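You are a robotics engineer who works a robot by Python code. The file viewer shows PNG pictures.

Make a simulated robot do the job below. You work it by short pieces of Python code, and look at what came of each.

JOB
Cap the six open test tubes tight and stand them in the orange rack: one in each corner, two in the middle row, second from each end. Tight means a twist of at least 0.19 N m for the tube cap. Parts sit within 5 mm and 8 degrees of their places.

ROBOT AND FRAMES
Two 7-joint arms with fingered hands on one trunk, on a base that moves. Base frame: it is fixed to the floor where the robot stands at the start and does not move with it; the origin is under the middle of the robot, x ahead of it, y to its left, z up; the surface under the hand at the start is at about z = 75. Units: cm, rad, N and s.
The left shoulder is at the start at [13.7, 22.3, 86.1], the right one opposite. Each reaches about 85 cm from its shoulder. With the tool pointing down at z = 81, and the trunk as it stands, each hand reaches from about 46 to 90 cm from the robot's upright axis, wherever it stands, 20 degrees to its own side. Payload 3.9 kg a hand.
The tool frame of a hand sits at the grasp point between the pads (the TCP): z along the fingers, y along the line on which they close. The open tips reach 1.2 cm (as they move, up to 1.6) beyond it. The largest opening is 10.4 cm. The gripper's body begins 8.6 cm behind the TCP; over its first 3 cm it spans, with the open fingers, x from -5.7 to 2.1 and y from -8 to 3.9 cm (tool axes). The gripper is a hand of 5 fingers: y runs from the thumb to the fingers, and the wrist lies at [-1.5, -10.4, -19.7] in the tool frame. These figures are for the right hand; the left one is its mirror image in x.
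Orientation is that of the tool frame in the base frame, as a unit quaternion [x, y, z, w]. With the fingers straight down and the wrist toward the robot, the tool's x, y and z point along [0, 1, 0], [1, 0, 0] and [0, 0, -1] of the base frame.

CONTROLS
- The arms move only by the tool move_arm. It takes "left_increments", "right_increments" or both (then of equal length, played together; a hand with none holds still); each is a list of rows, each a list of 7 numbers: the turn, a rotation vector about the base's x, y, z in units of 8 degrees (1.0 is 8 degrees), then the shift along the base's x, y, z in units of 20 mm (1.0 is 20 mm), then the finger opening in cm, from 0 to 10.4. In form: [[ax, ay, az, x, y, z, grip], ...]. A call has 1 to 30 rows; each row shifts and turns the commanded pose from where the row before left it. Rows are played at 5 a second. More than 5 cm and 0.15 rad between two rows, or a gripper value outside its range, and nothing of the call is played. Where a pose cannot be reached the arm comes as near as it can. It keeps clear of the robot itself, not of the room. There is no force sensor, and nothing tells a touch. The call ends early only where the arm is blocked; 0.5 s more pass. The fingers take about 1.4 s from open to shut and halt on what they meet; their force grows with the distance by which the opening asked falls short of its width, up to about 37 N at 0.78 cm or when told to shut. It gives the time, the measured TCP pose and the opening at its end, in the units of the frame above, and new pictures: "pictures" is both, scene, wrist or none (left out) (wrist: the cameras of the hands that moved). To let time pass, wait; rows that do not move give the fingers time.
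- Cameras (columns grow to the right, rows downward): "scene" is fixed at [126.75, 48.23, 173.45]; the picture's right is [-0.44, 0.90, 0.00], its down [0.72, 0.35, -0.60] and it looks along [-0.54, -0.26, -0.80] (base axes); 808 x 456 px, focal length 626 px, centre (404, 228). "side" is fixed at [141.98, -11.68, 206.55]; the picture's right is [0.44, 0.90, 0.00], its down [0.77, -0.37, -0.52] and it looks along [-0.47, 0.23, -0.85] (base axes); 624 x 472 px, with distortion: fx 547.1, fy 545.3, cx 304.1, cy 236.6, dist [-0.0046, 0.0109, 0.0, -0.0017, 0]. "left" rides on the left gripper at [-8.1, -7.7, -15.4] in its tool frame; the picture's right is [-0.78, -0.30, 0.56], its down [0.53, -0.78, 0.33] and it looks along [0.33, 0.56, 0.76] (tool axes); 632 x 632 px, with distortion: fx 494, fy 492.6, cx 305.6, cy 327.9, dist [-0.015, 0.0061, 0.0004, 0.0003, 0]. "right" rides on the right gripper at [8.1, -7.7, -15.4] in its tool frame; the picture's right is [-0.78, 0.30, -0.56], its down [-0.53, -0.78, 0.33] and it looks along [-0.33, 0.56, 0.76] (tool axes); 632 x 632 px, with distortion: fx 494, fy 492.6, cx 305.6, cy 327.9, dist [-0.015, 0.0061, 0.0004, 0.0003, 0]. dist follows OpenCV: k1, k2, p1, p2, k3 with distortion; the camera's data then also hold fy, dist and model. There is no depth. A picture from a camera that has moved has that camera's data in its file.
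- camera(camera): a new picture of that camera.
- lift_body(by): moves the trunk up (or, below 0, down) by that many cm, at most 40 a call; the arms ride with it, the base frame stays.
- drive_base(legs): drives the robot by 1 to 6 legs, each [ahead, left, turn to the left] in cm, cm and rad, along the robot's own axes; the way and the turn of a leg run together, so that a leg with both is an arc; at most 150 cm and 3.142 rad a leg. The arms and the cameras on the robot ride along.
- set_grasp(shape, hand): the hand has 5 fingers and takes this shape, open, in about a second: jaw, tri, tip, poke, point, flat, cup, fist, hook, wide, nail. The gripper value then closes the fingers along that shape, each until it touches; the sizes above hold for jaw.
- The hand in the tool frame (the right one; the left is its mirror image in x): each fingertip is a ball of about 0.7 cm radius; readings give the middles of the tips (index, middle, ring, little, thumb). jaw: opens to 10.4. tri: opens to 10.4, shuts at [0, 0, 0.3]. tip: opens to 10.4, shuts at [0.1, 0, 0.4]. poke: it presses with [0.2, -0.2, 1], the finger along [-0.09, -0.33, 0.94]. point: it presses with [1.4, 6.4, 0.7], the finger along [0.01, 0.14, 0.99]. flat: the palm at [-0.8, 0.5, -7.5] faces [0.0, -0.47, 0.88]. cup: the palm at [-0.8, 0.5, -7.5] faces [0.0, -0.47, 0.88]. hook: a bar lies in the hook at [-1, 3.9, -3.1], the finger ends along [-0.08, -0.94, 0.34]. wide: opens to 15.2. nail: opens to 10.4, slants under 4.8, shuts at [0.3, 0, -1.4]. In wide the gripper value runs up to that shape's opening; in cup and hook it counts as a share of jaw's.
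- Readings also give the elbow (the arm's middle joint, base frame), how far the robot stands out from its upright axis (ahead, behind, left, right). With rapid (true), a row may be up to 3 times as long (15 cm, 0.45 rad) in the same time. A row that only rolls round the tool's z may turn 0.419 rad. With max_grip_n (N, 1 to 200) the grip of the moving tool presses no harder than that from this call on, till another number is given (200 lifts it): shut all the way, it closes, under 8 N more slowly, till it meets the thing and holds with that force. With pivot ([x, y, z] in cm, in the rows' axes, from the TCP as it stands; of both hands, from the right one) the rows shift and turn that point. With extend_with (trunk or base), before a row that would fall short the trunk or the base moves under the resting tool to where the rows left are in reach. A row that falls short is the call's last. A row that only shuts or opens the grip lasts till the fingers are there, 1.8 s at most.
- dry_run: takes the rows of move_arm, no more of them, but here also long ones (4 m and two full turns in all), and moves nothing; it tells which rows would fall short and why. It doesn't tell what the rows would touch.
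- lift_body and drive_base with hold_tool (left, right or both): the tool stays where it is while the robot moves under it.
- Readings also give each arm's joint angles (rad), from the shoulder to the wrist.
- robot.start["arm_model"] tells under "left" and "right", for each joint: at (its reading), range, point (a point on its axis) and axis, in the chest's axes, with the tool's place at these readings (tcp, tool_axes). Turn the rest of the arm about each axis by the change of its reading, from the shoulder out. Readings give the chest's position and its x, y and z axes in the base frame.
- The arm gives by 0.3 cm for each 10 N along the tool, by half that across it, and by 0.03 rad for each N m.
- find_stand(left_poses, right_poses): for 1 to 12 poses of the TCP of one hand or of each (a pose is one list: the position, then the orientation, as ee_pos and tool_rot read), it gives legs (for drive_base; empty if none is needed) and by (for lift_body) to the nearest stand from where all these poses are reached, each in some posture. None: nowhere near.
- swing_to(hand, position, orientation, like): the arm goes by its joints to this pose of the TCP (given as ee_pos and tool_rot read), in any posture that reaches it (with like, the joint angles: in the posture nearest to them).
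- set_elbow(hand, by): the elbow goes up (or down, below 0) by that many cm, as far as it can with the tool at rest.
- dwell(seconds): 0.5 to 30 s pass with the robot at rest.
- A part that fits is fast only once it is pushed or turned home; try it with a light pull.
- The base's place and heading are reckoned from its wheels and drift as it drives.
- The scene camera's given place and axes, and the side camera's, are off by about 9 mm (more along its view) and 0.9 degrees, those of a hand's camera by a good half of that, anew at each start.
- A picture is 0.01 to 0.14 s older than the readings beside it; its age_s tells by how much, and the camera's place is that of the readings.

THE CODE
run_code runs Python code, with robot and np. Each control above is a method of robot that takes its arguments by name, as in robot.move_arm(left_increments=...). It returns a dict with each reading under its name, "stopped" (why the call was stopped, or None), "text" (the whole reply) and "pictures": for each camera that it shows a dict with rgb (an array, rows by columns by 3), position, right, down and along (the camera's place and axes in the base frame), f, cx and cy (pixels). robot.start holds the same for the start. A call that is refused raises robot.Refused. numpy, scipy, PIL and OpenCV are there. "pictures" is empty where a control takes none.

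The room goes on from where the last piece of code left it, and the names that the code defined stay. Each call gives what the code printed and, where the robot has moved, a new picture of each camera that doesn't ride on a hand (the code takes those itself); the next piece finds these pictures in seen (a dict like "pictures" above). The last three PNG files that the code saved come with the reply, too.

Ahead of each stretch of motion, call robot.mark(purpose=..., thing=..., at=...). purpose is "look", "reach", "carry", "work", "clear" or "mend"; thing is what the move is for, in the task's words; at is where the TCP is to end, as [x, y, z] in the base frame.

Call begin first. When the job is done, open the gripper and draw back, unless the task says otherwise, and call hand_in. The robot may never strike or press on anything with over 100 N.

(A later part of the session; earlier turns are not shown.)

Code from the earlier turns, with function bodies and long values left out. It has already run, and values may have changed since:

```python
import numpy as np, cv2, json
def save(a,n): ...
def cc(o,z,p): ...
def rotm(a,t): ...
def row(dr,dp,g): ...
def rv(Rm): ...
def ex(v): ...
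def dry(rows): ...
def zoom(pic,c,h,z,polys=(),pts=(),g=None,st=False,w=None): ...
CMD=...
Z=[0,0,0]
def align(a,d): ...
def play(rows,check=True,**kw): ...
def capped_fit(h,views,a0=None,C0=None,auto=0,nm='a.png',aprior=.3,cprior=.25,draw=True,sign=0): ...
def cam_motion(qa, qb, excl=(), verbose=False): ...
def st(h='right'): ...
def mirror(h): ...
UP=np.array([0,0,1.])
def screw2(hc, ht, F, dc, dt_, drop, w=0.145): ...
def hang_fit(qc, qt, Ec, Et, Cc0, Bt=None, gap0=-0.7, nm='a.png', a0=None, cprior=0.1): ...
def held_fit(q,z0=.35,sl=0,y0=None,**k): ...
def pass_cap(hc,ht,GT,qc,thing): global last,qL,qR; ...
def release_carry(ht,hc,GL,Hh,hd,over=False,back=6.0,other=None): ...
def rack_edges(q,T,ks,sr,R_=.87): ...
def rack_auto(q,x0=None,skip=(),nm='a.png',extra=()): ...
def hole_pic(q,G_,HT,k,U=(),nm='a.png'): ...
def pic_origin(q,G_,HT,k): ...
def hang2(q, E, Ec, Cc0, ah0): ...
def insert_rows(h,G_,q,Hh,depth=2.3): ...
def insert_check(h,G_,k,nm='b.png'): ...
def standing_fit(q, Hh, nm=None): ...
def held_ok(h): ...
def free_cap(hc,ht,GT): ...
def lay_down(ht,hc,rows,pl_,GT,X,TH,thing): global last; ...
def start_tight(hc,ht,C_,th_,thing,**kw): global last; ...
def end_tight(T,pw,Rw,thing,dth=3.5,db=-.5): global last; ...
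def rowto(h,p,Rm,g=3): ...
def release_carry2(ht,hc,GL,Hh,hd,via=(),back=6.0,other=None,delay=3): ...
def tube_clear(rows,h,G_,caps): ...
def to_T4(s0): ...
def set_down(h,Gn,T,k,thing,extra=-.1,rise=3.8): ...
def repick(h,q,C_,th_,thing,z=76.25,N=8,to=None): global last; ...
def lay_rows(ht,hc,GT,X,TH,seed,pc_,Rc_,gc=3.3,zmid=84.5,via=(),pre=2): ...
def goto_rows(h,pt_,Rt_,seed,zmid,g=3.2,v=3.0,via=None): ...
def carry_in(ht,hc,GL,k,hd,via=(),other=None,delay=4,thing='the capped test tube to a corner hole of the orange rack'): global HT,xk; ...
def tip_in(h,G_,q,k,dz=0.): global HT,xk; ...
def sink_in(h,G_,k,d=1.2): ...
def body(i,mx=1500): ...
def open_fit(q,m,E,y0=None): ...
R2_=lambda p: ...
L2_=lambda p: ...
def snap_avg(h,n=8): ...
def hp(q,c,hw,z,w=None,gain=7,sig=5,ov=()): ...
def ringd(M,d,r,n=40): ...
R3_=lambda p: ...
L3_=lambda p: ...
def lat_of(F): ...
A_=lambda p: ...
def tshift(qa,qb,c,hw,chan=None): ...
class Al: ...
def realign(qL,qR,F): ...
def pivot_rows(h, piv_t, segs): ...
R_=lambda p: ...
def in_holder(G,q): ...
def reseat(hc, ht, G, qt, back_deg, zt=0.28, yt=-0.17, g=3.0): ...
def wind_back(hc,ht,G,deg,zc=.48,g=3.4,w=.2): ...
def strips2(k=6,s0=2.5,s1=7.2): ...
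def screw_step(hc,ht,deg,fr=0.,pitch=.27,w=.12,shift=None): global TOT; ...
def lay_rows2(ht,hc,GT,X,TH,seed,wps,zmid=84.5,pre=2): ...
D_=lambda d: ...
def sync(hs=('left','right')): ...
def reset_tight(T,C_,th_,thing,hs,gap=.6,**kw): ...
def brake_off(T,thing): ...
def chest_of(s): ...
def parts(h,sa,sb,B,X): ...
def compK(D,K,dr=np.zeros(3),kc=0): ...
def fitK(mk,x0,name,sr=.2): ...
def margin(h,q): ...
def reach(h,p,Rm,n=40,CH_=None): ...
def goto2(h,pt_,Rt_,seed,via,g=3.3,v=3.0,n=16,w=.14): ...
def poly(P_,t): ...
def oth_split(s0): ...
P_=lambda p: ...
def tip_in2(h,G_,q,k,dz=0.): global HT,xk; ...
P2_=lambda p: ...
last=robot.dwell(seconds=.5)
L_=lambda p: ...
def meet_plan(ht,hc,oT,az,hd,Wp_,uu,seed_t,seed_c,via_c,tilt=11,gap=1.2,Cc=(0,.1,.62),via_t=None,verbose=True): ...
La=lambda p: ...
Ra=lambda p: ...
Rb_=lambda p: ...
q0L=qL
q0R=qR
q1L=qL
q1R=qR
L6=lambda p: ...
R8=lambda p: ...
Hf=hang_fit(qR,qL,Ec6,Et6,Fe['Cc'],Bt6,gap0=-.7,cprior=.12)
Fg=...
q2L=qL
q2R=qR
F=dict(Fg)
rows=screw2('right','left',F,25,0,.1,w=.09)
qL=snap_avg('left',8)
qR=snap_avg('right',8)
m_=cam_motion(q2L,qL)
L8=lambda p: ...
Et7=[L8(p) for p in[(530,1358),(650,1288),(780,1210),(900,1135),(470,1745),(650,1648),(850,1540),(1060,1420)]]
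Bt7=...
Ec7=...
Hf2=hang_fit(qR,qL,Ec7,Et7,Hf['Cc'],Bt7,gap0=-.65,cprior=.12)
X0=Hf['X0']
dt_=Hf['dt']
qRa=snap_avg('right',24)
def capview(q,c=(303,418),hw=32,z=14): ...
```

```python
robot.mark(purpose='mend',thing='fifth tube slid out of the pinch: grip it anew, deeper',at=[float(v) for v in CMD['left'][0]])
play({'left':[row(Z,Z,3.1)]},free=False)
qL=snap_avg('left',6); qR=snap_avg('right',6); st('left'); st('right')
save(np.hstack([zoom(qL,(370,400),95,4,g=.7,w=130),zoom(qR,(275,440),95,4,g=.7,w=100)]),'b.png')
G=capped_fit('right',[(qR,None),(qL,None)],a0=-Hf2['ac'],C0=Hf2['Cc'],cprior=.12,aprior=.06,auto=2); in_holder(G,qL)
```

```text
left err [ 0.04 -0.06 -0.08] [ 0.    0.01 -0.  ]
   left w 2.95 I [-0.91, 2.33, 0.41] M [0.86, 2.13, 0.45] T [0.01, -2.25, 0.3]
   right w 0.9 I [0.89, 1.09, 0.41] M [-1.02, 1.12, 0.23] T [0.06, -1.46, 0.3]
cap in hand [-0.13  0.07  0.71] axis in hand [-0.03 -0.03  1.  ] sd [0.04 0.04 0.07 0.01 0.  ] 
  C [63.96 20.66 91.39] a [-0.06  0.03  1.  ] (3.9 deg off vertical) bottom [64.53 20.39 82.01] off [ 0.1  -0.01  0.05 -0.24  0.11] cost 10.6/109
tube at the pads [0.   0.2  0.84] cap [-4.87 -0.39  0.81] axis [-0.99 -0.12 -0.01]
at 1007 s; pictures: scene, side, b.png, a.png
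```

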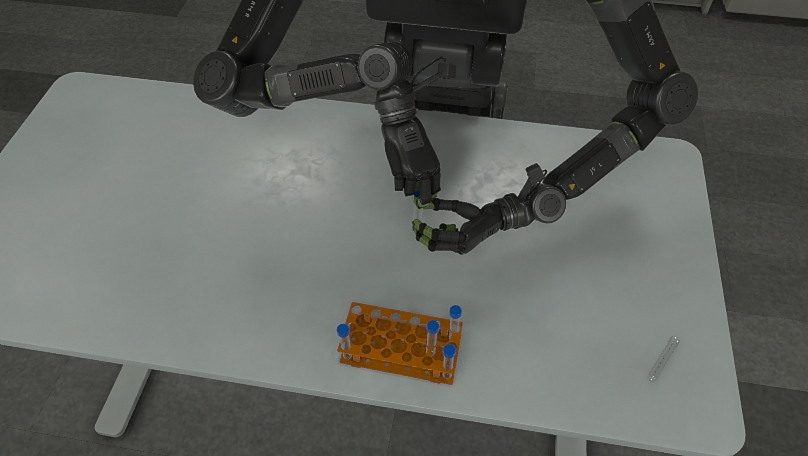

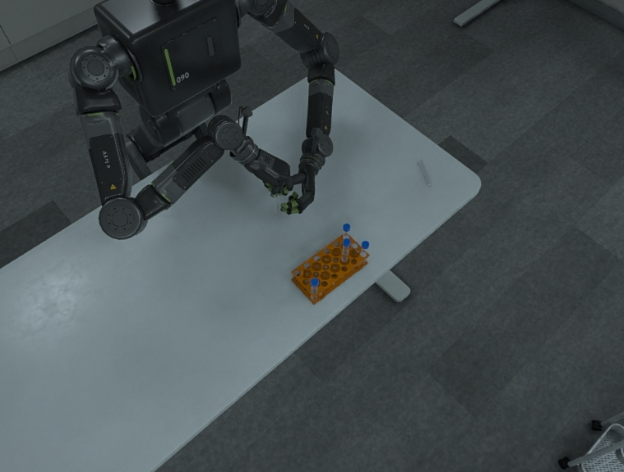

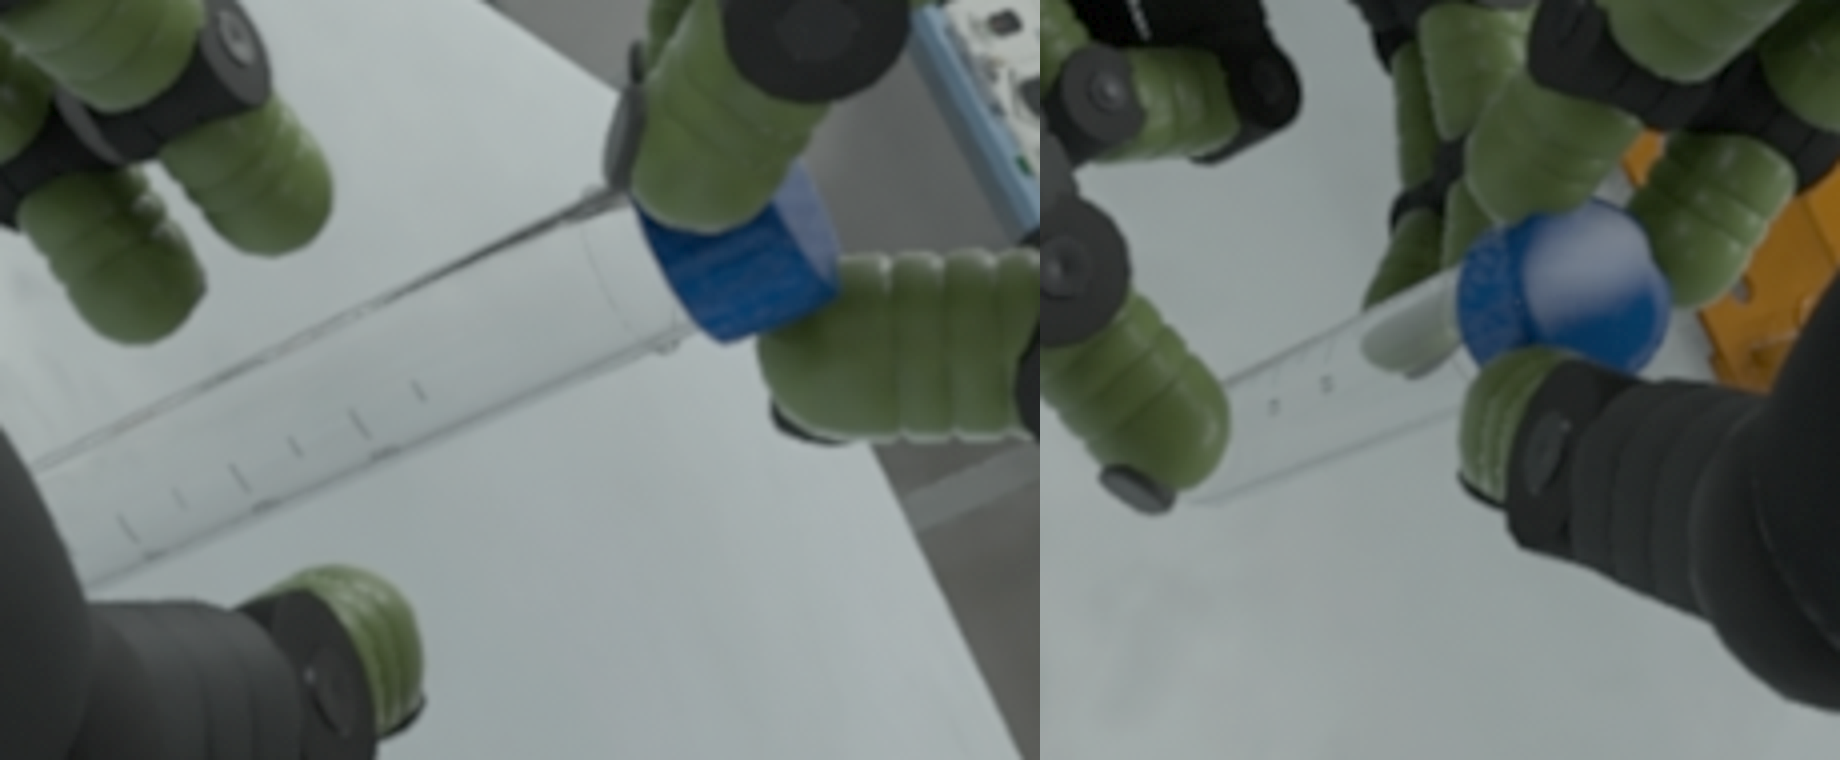

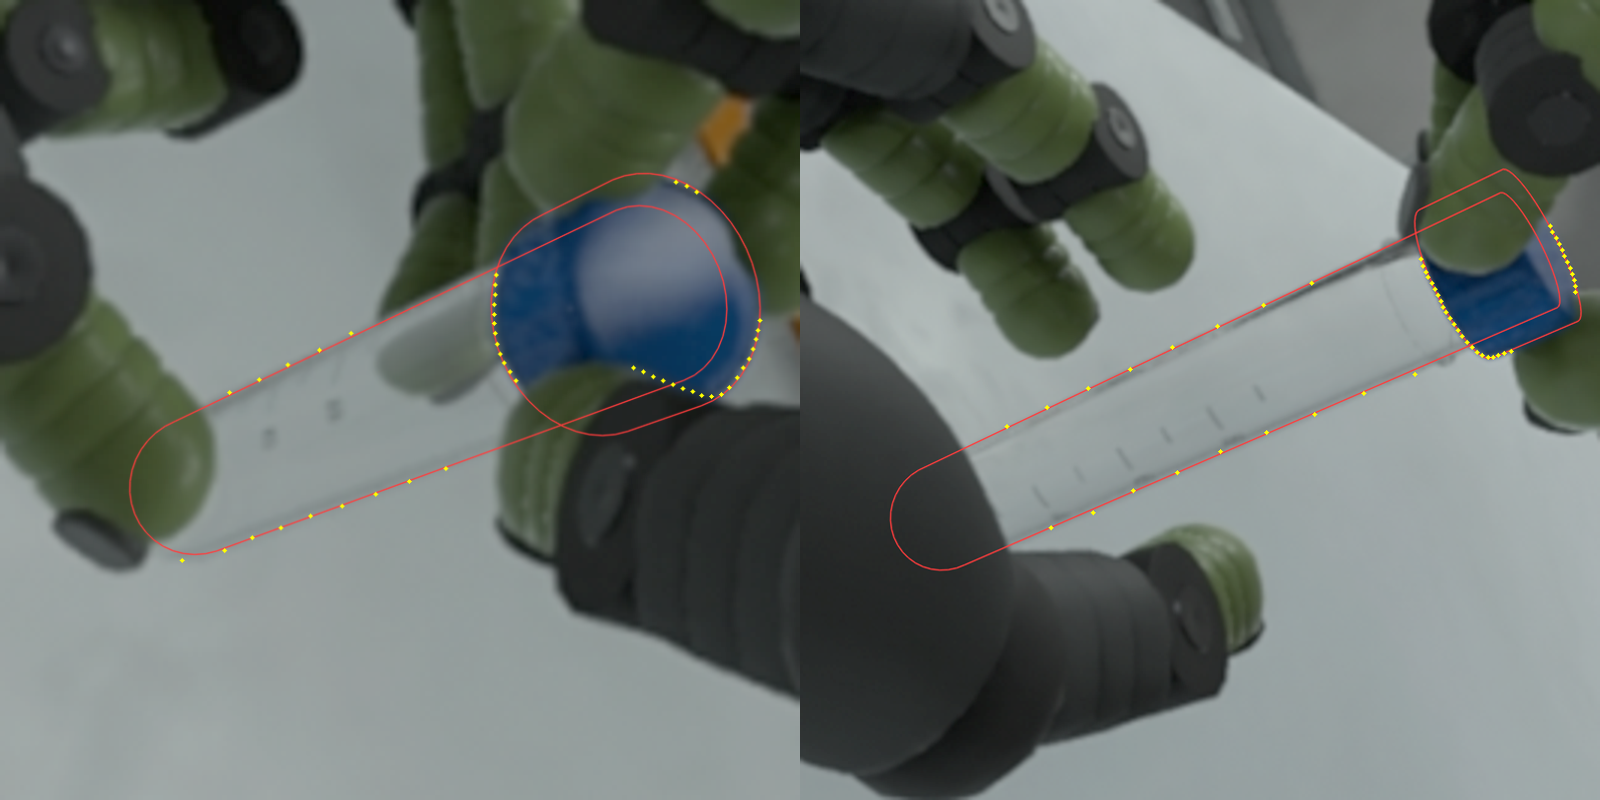

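```python
def reseat2(hc,ht,G,qt,back_deg,zt=.33,yt=.11,g=3.1,xt=None):
    # cap hand winds back and sets the hanging tube plumb; the open holder centres its pads on it
    m,c,a=in_holder(G,qt); sx=mirror(ht)[0]; pr,Rr=CMD[ht]; pc_,Rc_=CMD[hc]; Cw=pr+Rr@c
    Rg=align(Rr[:,0]*sx,UP)@Rr; L=abs(c[0]) if xt is None else xt; pg=Cw-UP*L-Rg@np.array([0,yt,zt]); d_=pg-pr; v=rv(Rg@Rr.T); print('holder moves',Rr.T@d_,np.degrees(v))
    R2=rotm(UP,np.radians(back_deg))@align(G['a'],UP); n=max(3,int(np.ceil(np.radians(abs(back_deg))/.13))+1); f=np.sin(np.pi*(np.arange(n)+.5)/n)+.4; f/=f.sum()
    if abs(back_deg)>60: f=np.ones(n); f[0]=f[-1]=.5; f/=f.sum()
    t=np.cumsum(f); v0=rv(align(G['a'],UP)); segs=[]; Rp=np.eye(3)
    for k in t:
        Rn=rotm(UP,np.radians(back_deg)*k)@ex(v0*k); segs.append((rv(Rn@Rp.T),np.zeros(3))); Rp=Rn
    rows=pivot_rows(hc,G['Cc'],segs); rows[ht]=[row(v*k,d_*k,g) for k in f]
    play(rows,free=False); qc=snap_avg(hc,4); qt=snap_avg(ht,4)
    G2=capped_fit(hc,[(qc,None),(qt,None)],a0=G['ah'],C0=G['Cc'],cprior=.08,aprior=.02,auto=2); in_holder(G2,qt); return G2,qc,qt
robot.mark(purpose='mend',thing='fifth tube: grip it anew, deeper',at=[float(v) for v in CMD['left'][0]+CMD['left'][1][:,2]*.5])
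G,qR,qL=reseat2('right','left',G,qL,25); print(last['right_joint angles'])
```

```text
tube at the pads [0.   0.2  0.84] cap [-4.87 -0.39  0.81] axis [-0.99 -0.12 -0.01]
holder moves [-0.01 -0.22  0.32] [ 2.26 -3.   -0.  ]
   right err [ 0.09  0.03 -0.02] [-0. -0. -0.]
   left err [-0.    0.02 -0.11] [ 0.  0. -0.]
cap in hand [-0.14  0.03  0.7 ] axis in hand [-0.04 -0.04  1.  ] sd [0.03 0.03 0.05 0.   0.  ] 
  C [64.02 20.52 91.34] a [-0.01  0.    1.  ] (0.5 deg off vertical) bottom [64.09 20.48 81.94] off [ 0.05 -0.06 -0.04 -0.35  0.07] cost 15.5/93
tube at the pads [0.   0.17 0.46] cap [-4.85  0.13  0.43] axis [-1.   -0.01 -0.01]
[0.937, 0.574, -1.197, 2.122, -2.248, 1.175, -2.779]
at 1008 s; pictures: scene, side, a.png
```

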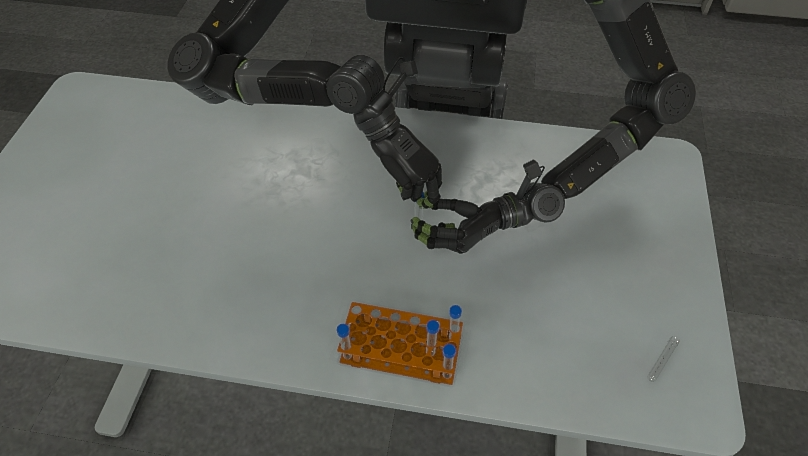

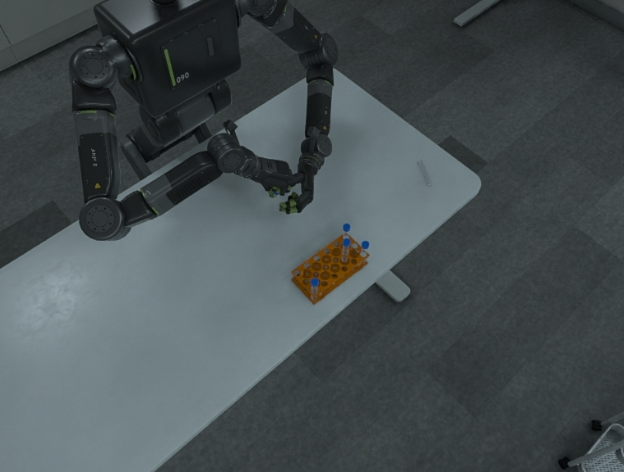

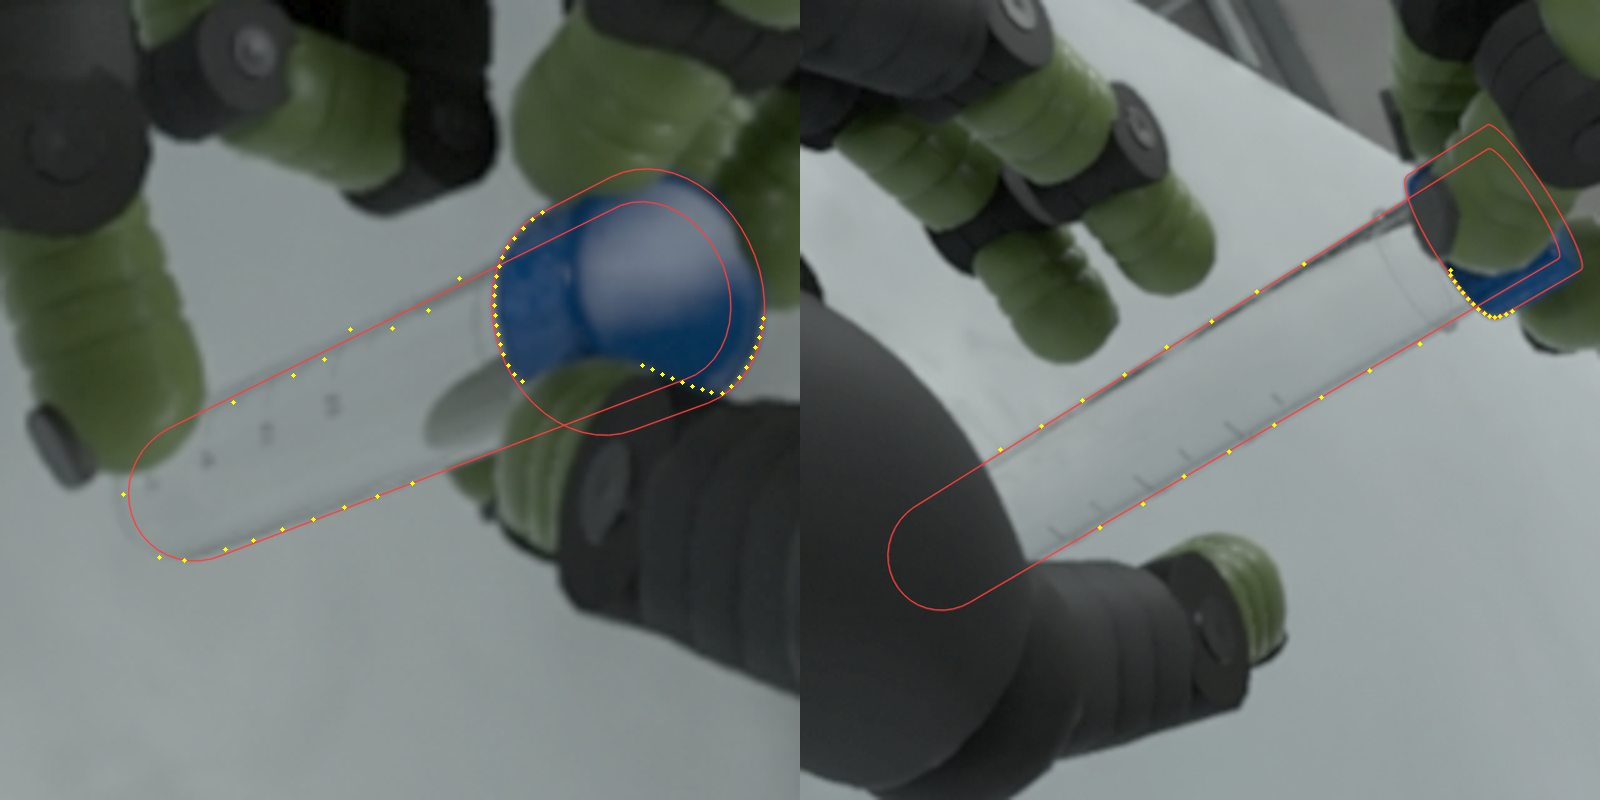

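```python
Rl=CMD['left'][1]; d_=Rl@np.array([0,.06,.17])
play({'left':[row(Z,d_,2.6),row(Z,Z,0)]},free=False,max_grip_n=13); last=robot.dwell(seconds=.5); st('left'); st('right')
qL=snap_avg('left',6); qR=snap_avg('right',6)
G=capped_fit('right',[(qR,None),(qL,None)],a0=G['ah'],C0=G['Cc'],cprior=.08,aprior=.03,auto=2); in_holder(G,qL)
o=held_fit(qL,z0=.15); print(o['z'],o['sl'],o['y0'],o['n'])
save(np.hstack([zoom(q0L,(345,400),60,7,g=.7),zoom(qL,(345,400),60,7,g=.7)]),'b.png')
```

```text
left err [0.08 0.02 0.06] [ 0.  0. -0.]
   left w 1.12 I [-0.98, 1.23, 0.39] M [0.95, 1.19, 0.25] T [-0.03, -1.28, 0.27]
   right w 0.93 I [0.97, 0.9, 0.18] M [-1.02, 1.12, 0.23] T [-0.06, -1.51, 0.3]
cap in hand [-0.12  0.02  0.68] axis in hand [-0.   -0.02  1.  ] sd [0.03 0.03 0.06 0.   0.  ] 
  C [64.03 20.49 91.36] a [ 0.02 -0.02  1.  ] (1.7 deg off vertical) bottom [63.81 20.66 81.97] off [ 0.    0.02 -0.07 -0.22  0.1 ] cost 13.0/83
tube at the pads [0.   0.06 0.28] cap [-4.8   0.15  0.38] axis [-1.    0.02  0.02]
-0.12103400436566174 0.02891772083477126 -0.03500000000000003 11
at 1011 s; pictures: scene, side, a.png, b.png
```

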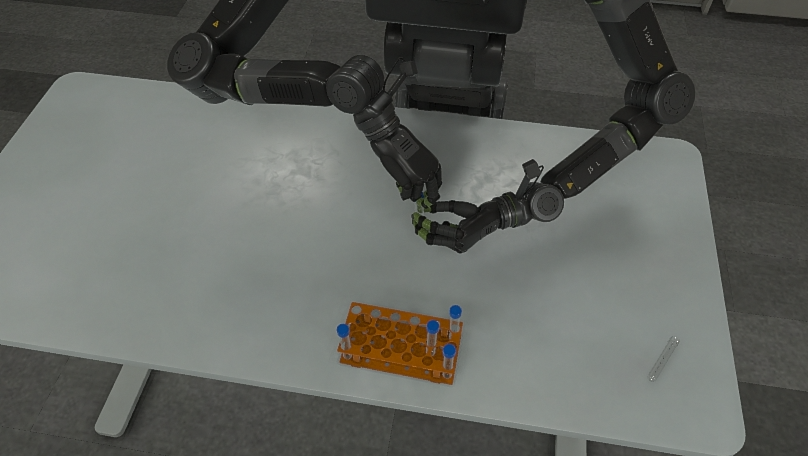

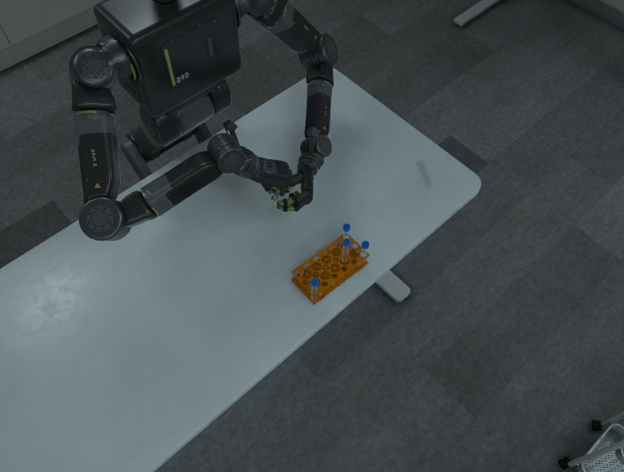

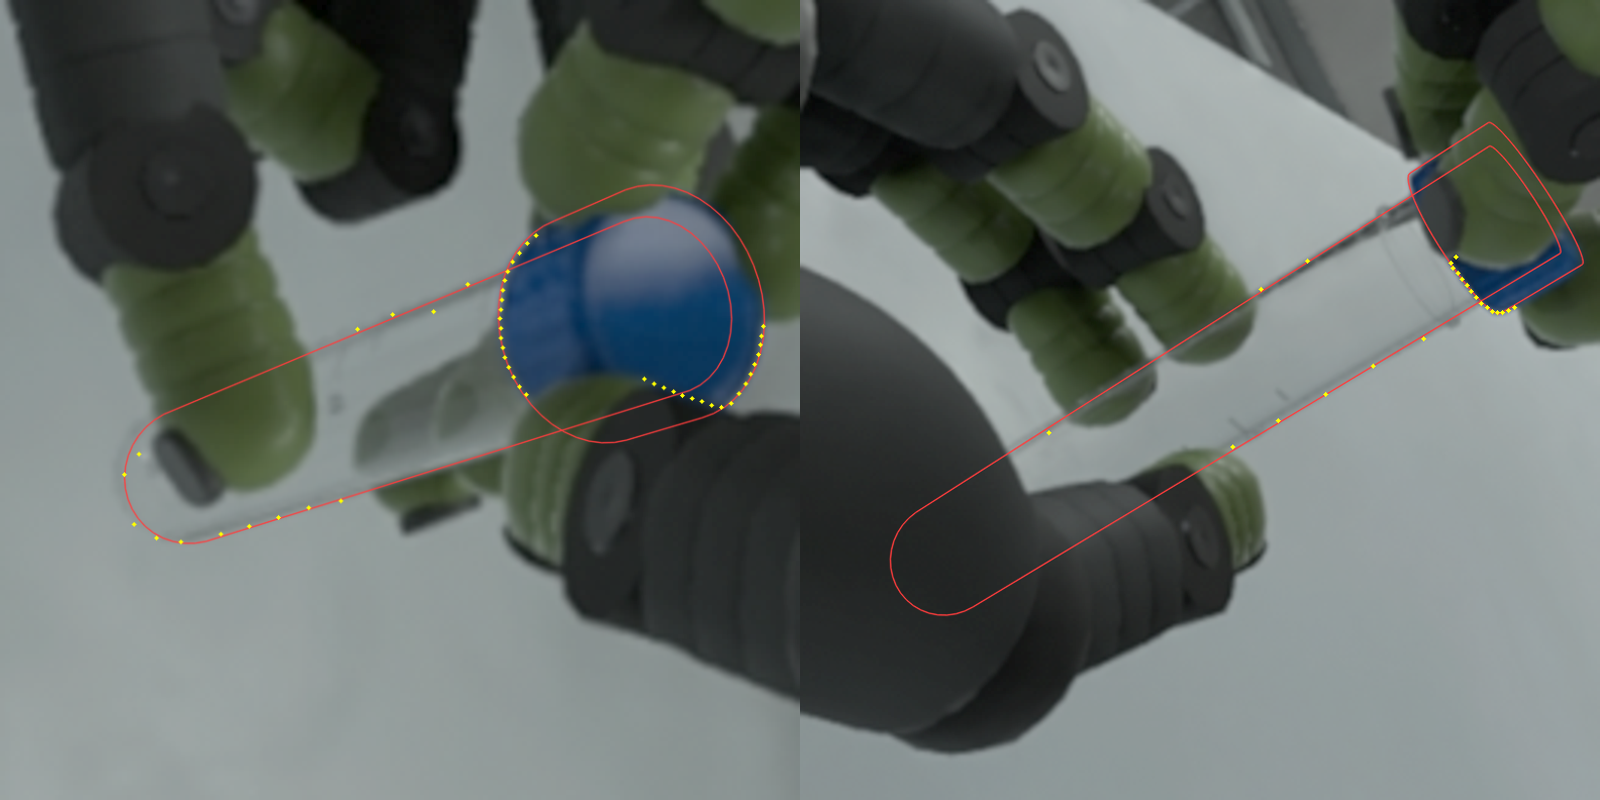

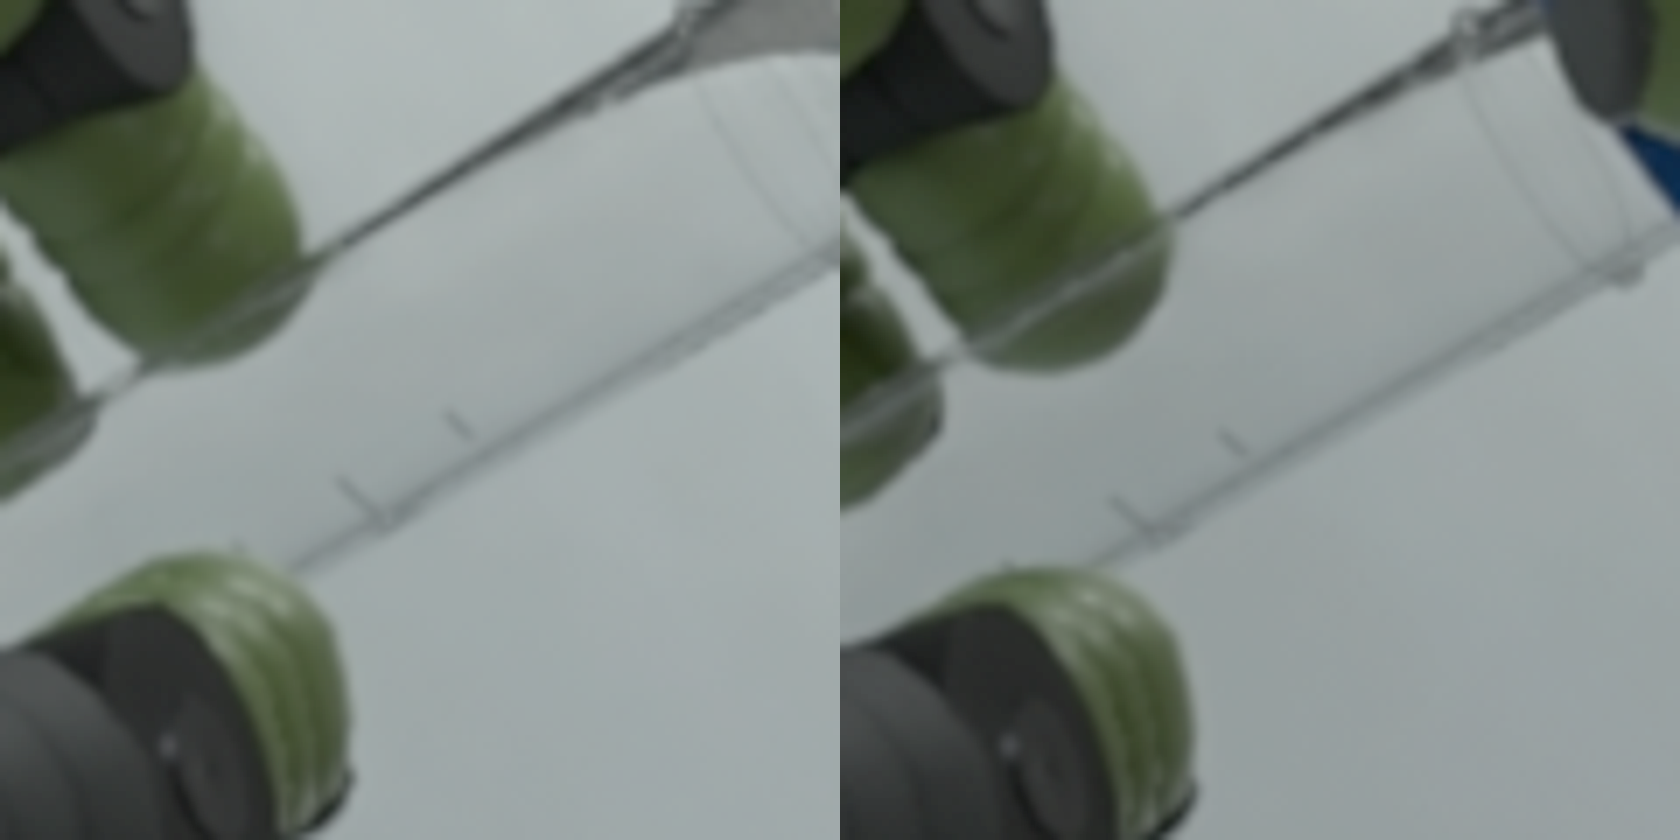

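```python
F['d']=np.array([.008,-.008,1.]); F['d']/=np.linalg.norm(F['d']); F['Cc']=np.array([-.1,.04,.68]); F['Mt']=np.array([-4.85,.1,.33])
for dc,dt_ in((335,0),(320,15),(310,25)): print(dc,dt_,dry(screw2('right','left',F,dc,dt_,.25,w=.14))[:160].replace('\n',' | '))
TOT=0; QH=[qL]; HO=[o]
robot.mark(purpose='work',thing='screw the fifth cap on',at=[float(v) for v in CMD['right'][0]])
q=screw_step('right','left',110,w=.13); print(cam_motion(QH[0],q).round(2)); st('left'); st('right')
save(np.hstack([zoom(QH[0],(360,390),65,6,g=.7,w=80),zoom(q,(360,390),65,6,g=.7,w=80)]),'b.png')
```

```text
335 0 every row is in reach
320 15 every row is in reach
310 25 every row is in reach
   right err [-0.02  0.05 -0.04] [ 0.  0. -0.]
110 z -0.24 slope 0.01 tips [[1.23, 0.39], [1.26, 0.45], [-1.33, 0.18]] q [-2.051, 2.009, -0.449]
[-0.86 -0.05 -0.98 -0.35  0.51  0.51]
   left w 1.15 I [-0.98, 1.23, 0.39] M [0.88, 1.26, 0.45] T [-0.07, -1.33, 0.18]
   right w 0.96 I [0.97, 0.9, 0.18] M [-0.77, 1.13, 0.28] T [0.04, -1.47, 0.26]
at 1015 s; pictures: scene, side, b.png
```

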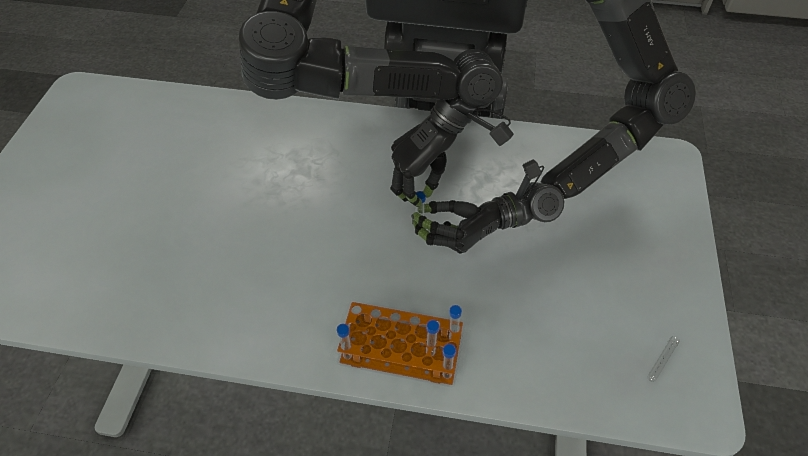

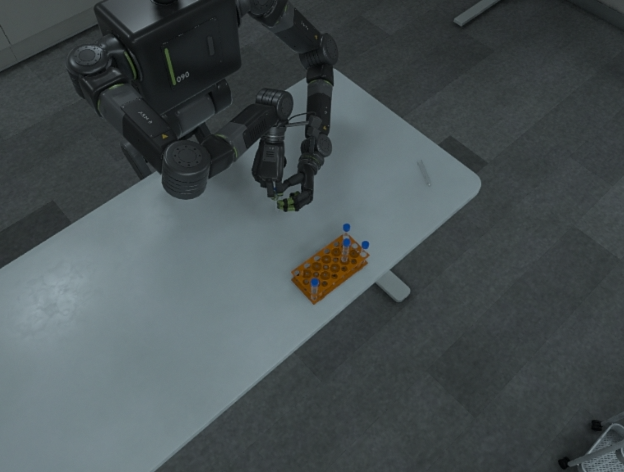

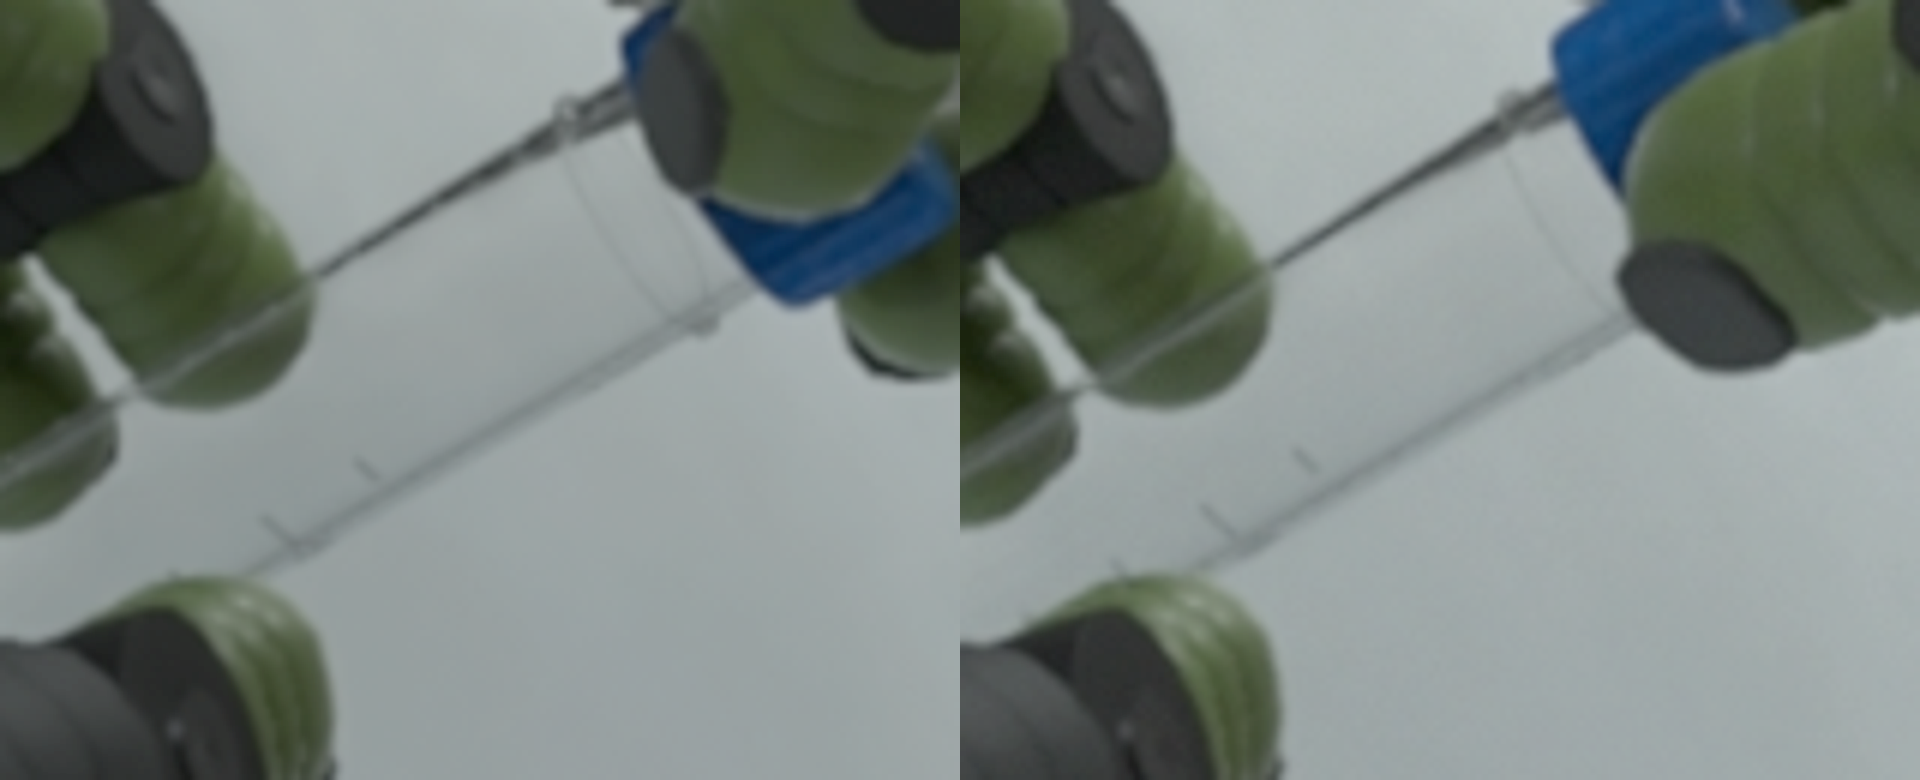

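```python
q=screw_step('right','left',115,w=.13,shift=CMD['left'][1][:,2]*.08); print(cam_motion(QH[0],q).round(2)); st('left'); st('right')
save(np.hstack([zoom(QH[-2],(360,390),65,6,g=.7,w=80),zoom(q,(360,390),65,6,g=.7,w=80)]),'b.png')
```

```text
right err [-0.08  0.11 -0.05] [-0. -0.  0.]
225 z -0.29 slope 0.02 tips [[1.23, 0.39], [1.13, 0.25], [-1.36, 0.3]] q [-1.07, 1.777, 0.967]
[ 0.83  1.56 -0.83  0.01  0.38 -0.28]
   left w 1.03 I [-0.98, 1.23, 0.39] M [0.86, 1.13, 0.25] T [0.01, -1.36, 0.3]
   right w 0.94 I [0.92, 1.01, 0.39] M [-0.93, 1.21, 0.32] T [0.05, -1.41, 0.24]
at 1018 s; pictures: scene, side, b.png
```

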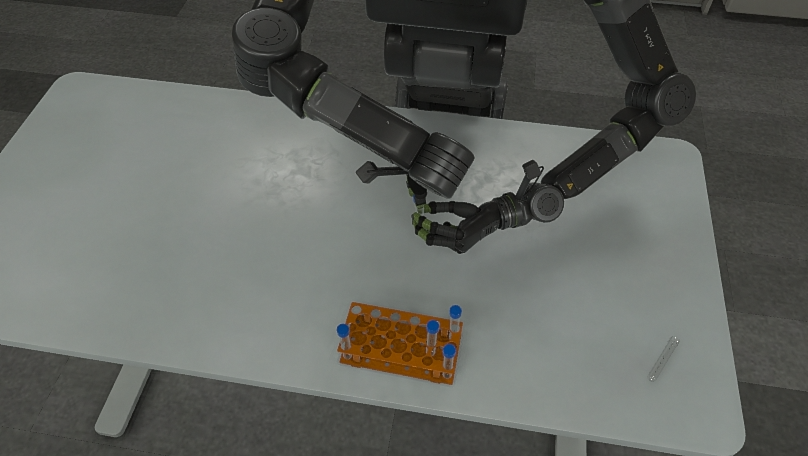

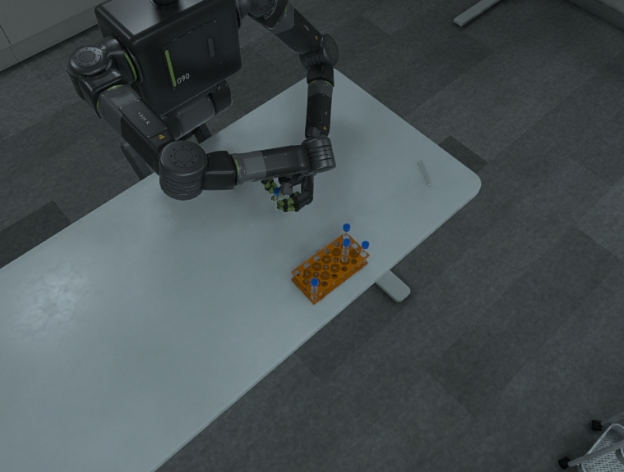

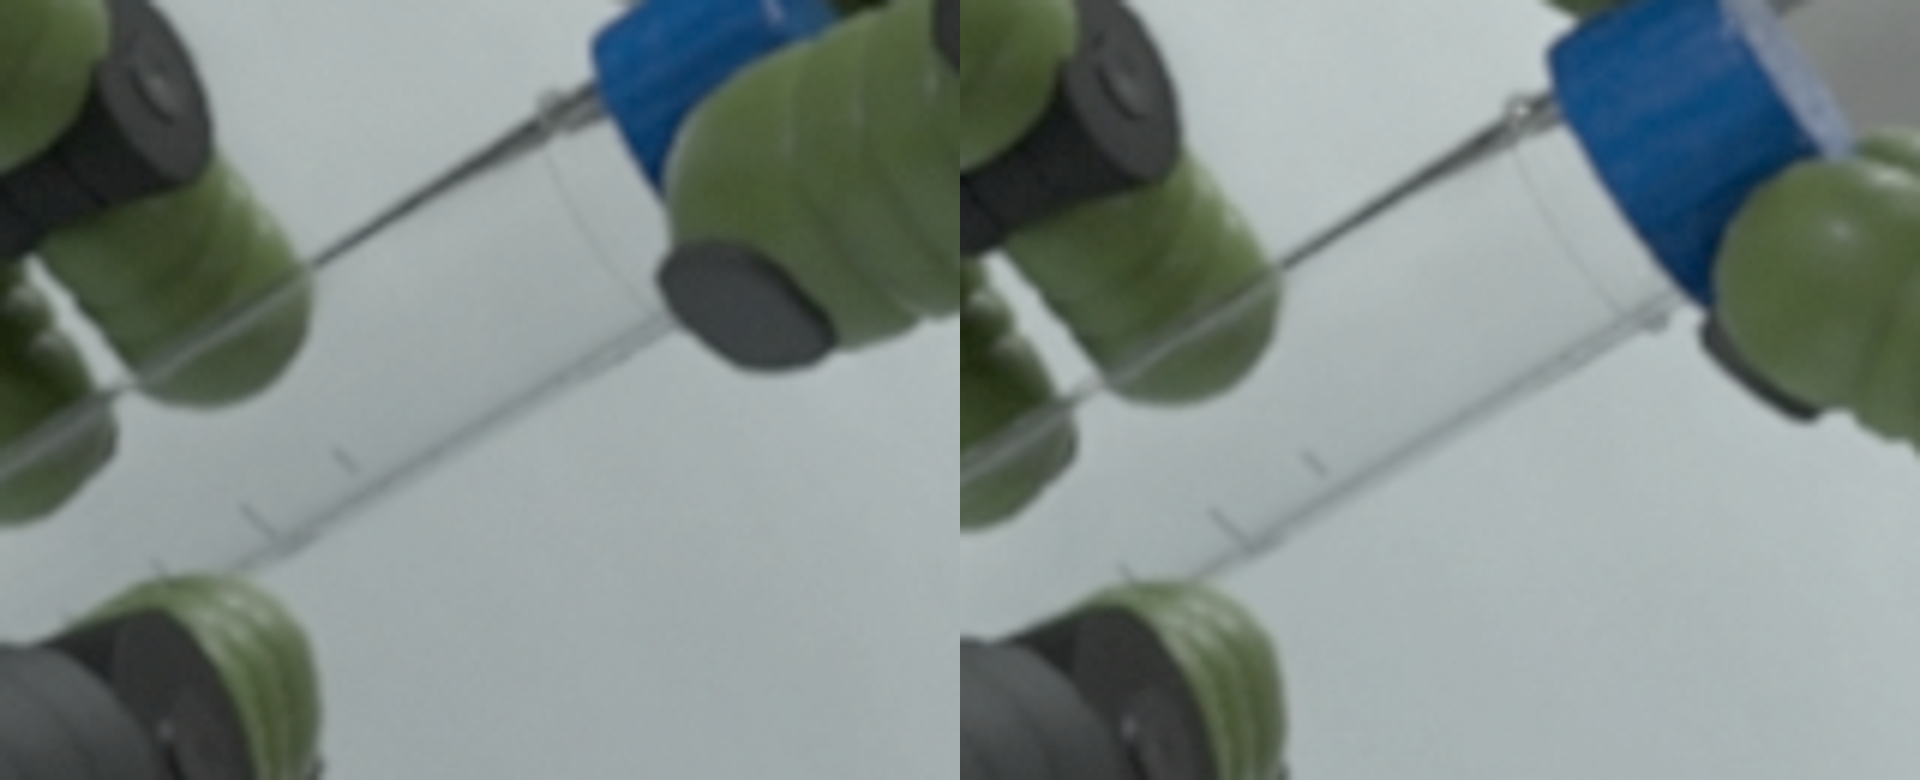

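```python
for dc,dt_ in((110,0),(125,0),(135,0),(110,25)): print(dc,dt_,dry(screw2('right','left',F,dc,dt_,.08,w=.14))[:160].replace('\n',' | '))
q=screw_step('right','left',110,w=.13,shift=CMD['left'][1][:,2]*.03); print(cam_motion(QH[0],q).round(2)); st('left'); st('right')
save(np.hstack([zoom(QH[-2],(360,390),65,6,g=.7,w=80),zoom(q,(360,390),65,6,g=.7,w=80)]),'b.png')
```

```text
110 0 every row is in reach
125 0 every row is in reach
135 0 every row is in reach
110 25 every row is in reach
   right err [-0.11 -0.02  0.01] [0. 0. 0.]
335 z -0.27 slope 0.05 tips [[1.23, 0.39], [1.13, 0.25], [-1.36, 0.3]] q [-1.52, 0.503, 2.978]
[ 0.1   0.59 -1.05  0.15 -0.1  -0.07]
   left w 1.04 I [-0.98, 1.23, 0.39] M [0.86, 1.13, 0.25] T [0.01, -1.36, 0.3]
   right w 1.02 I [0.94, 1.01, 0.38] M [-0.77, 1.19, 0.27] T [0.02, -1.5, 0.25]
at 1022 s; pictures: scene, side, b.png
```

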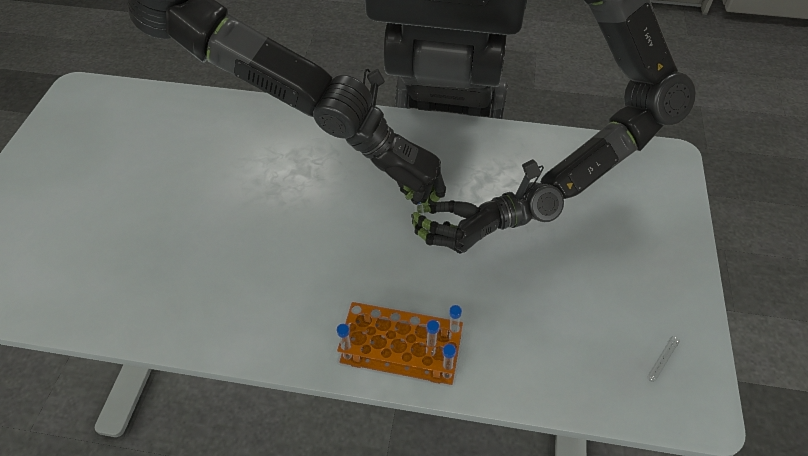

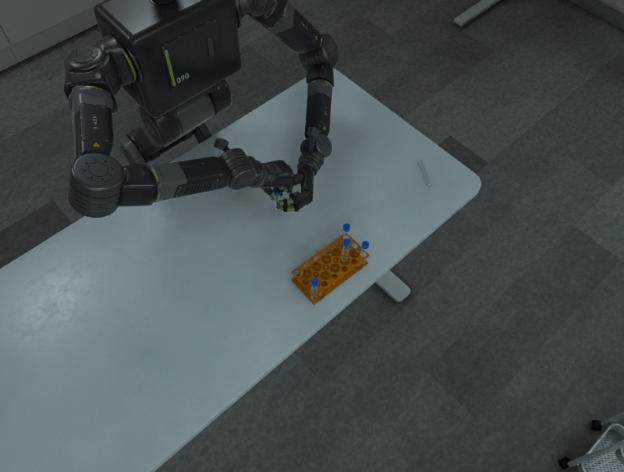

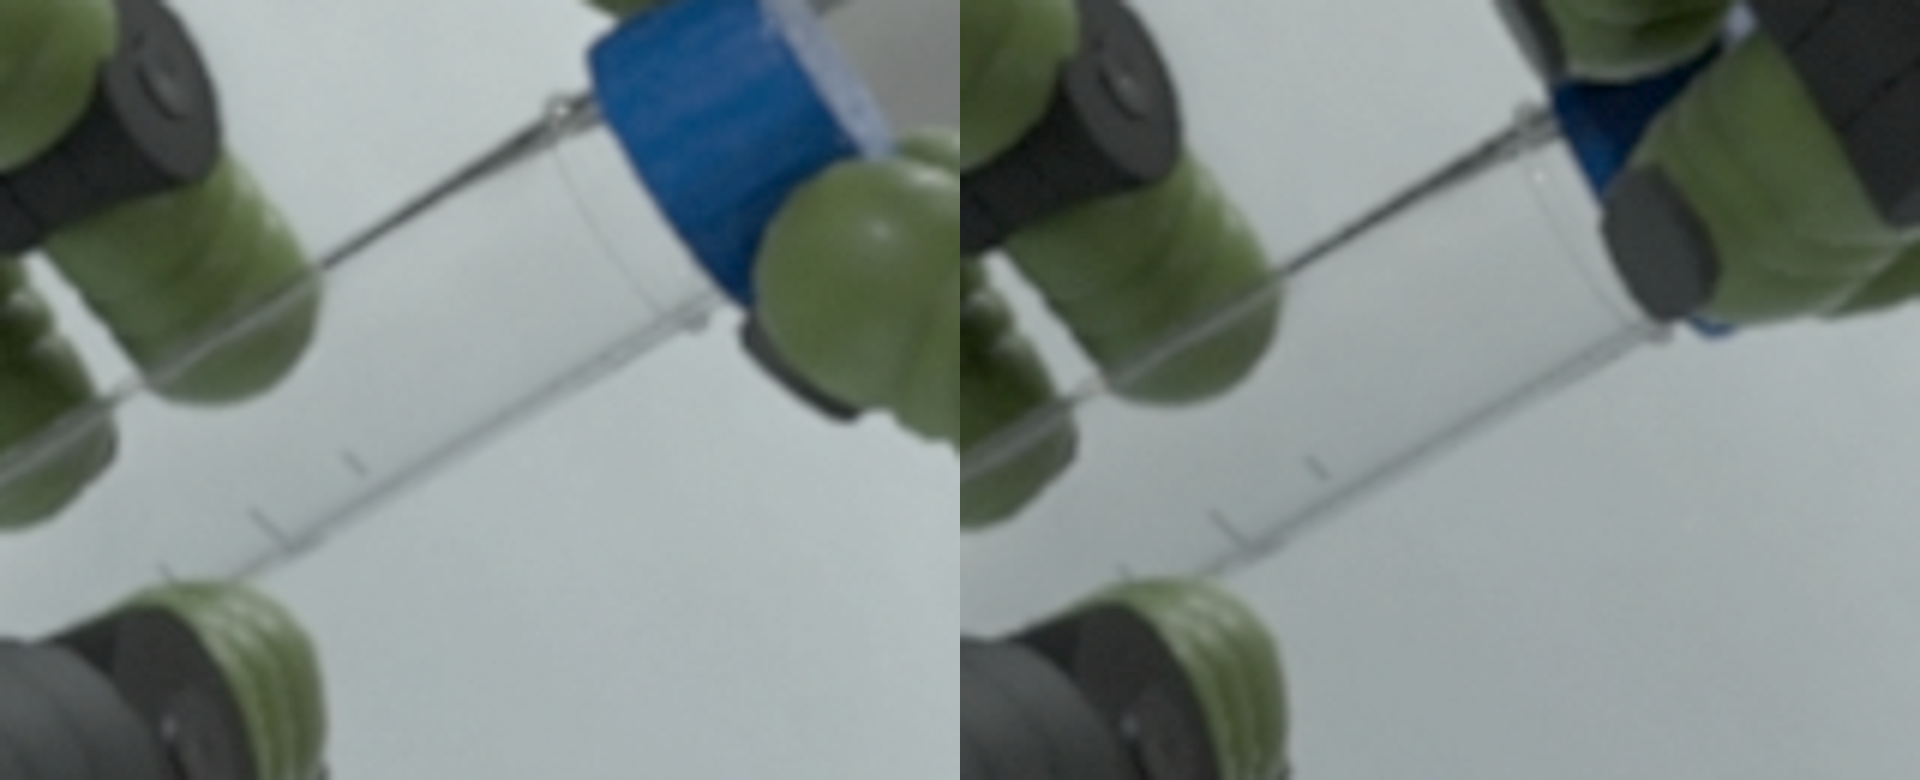

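```python
q=screw_step('right','left',16,fr=.5,w=.07,shift=CMD['left'][1][:,2]*.02); st('left'); st('right')
q=snap_avg('left',4); QH[-1]=q
save(np.hstack([zoom(QH[-2],(360,390),65,6,g=.7,w=80),zoom(q,(360,390),65,6,g=.7,w=80)]),'b.png')
```

```text
right err [ 0.13  0.02 -0.13] [-0. -0.  0.]
   left err [ 0.08 -0.12 -0.01] [-0.  0. -0.]
351 z -0.50 slope 0.08 tips [[1.05, 0.39], [1.11, 0.31], [-1.19, 0.27]] q [-0.988, -0.066, 2.875]
   left w 1.05 I [-0.87, 1.05, 0.39] M [0.95, 1.11, 0.31] T [-0.05, -1.19, 0.27]
   right w 1.03 I [0.82, 1.16, 0.31] M [-0.77, 1.19, 0.27] T [0.02, -1.5, 0.25]
at 1023 s; pictures: scene, side, b.png
```

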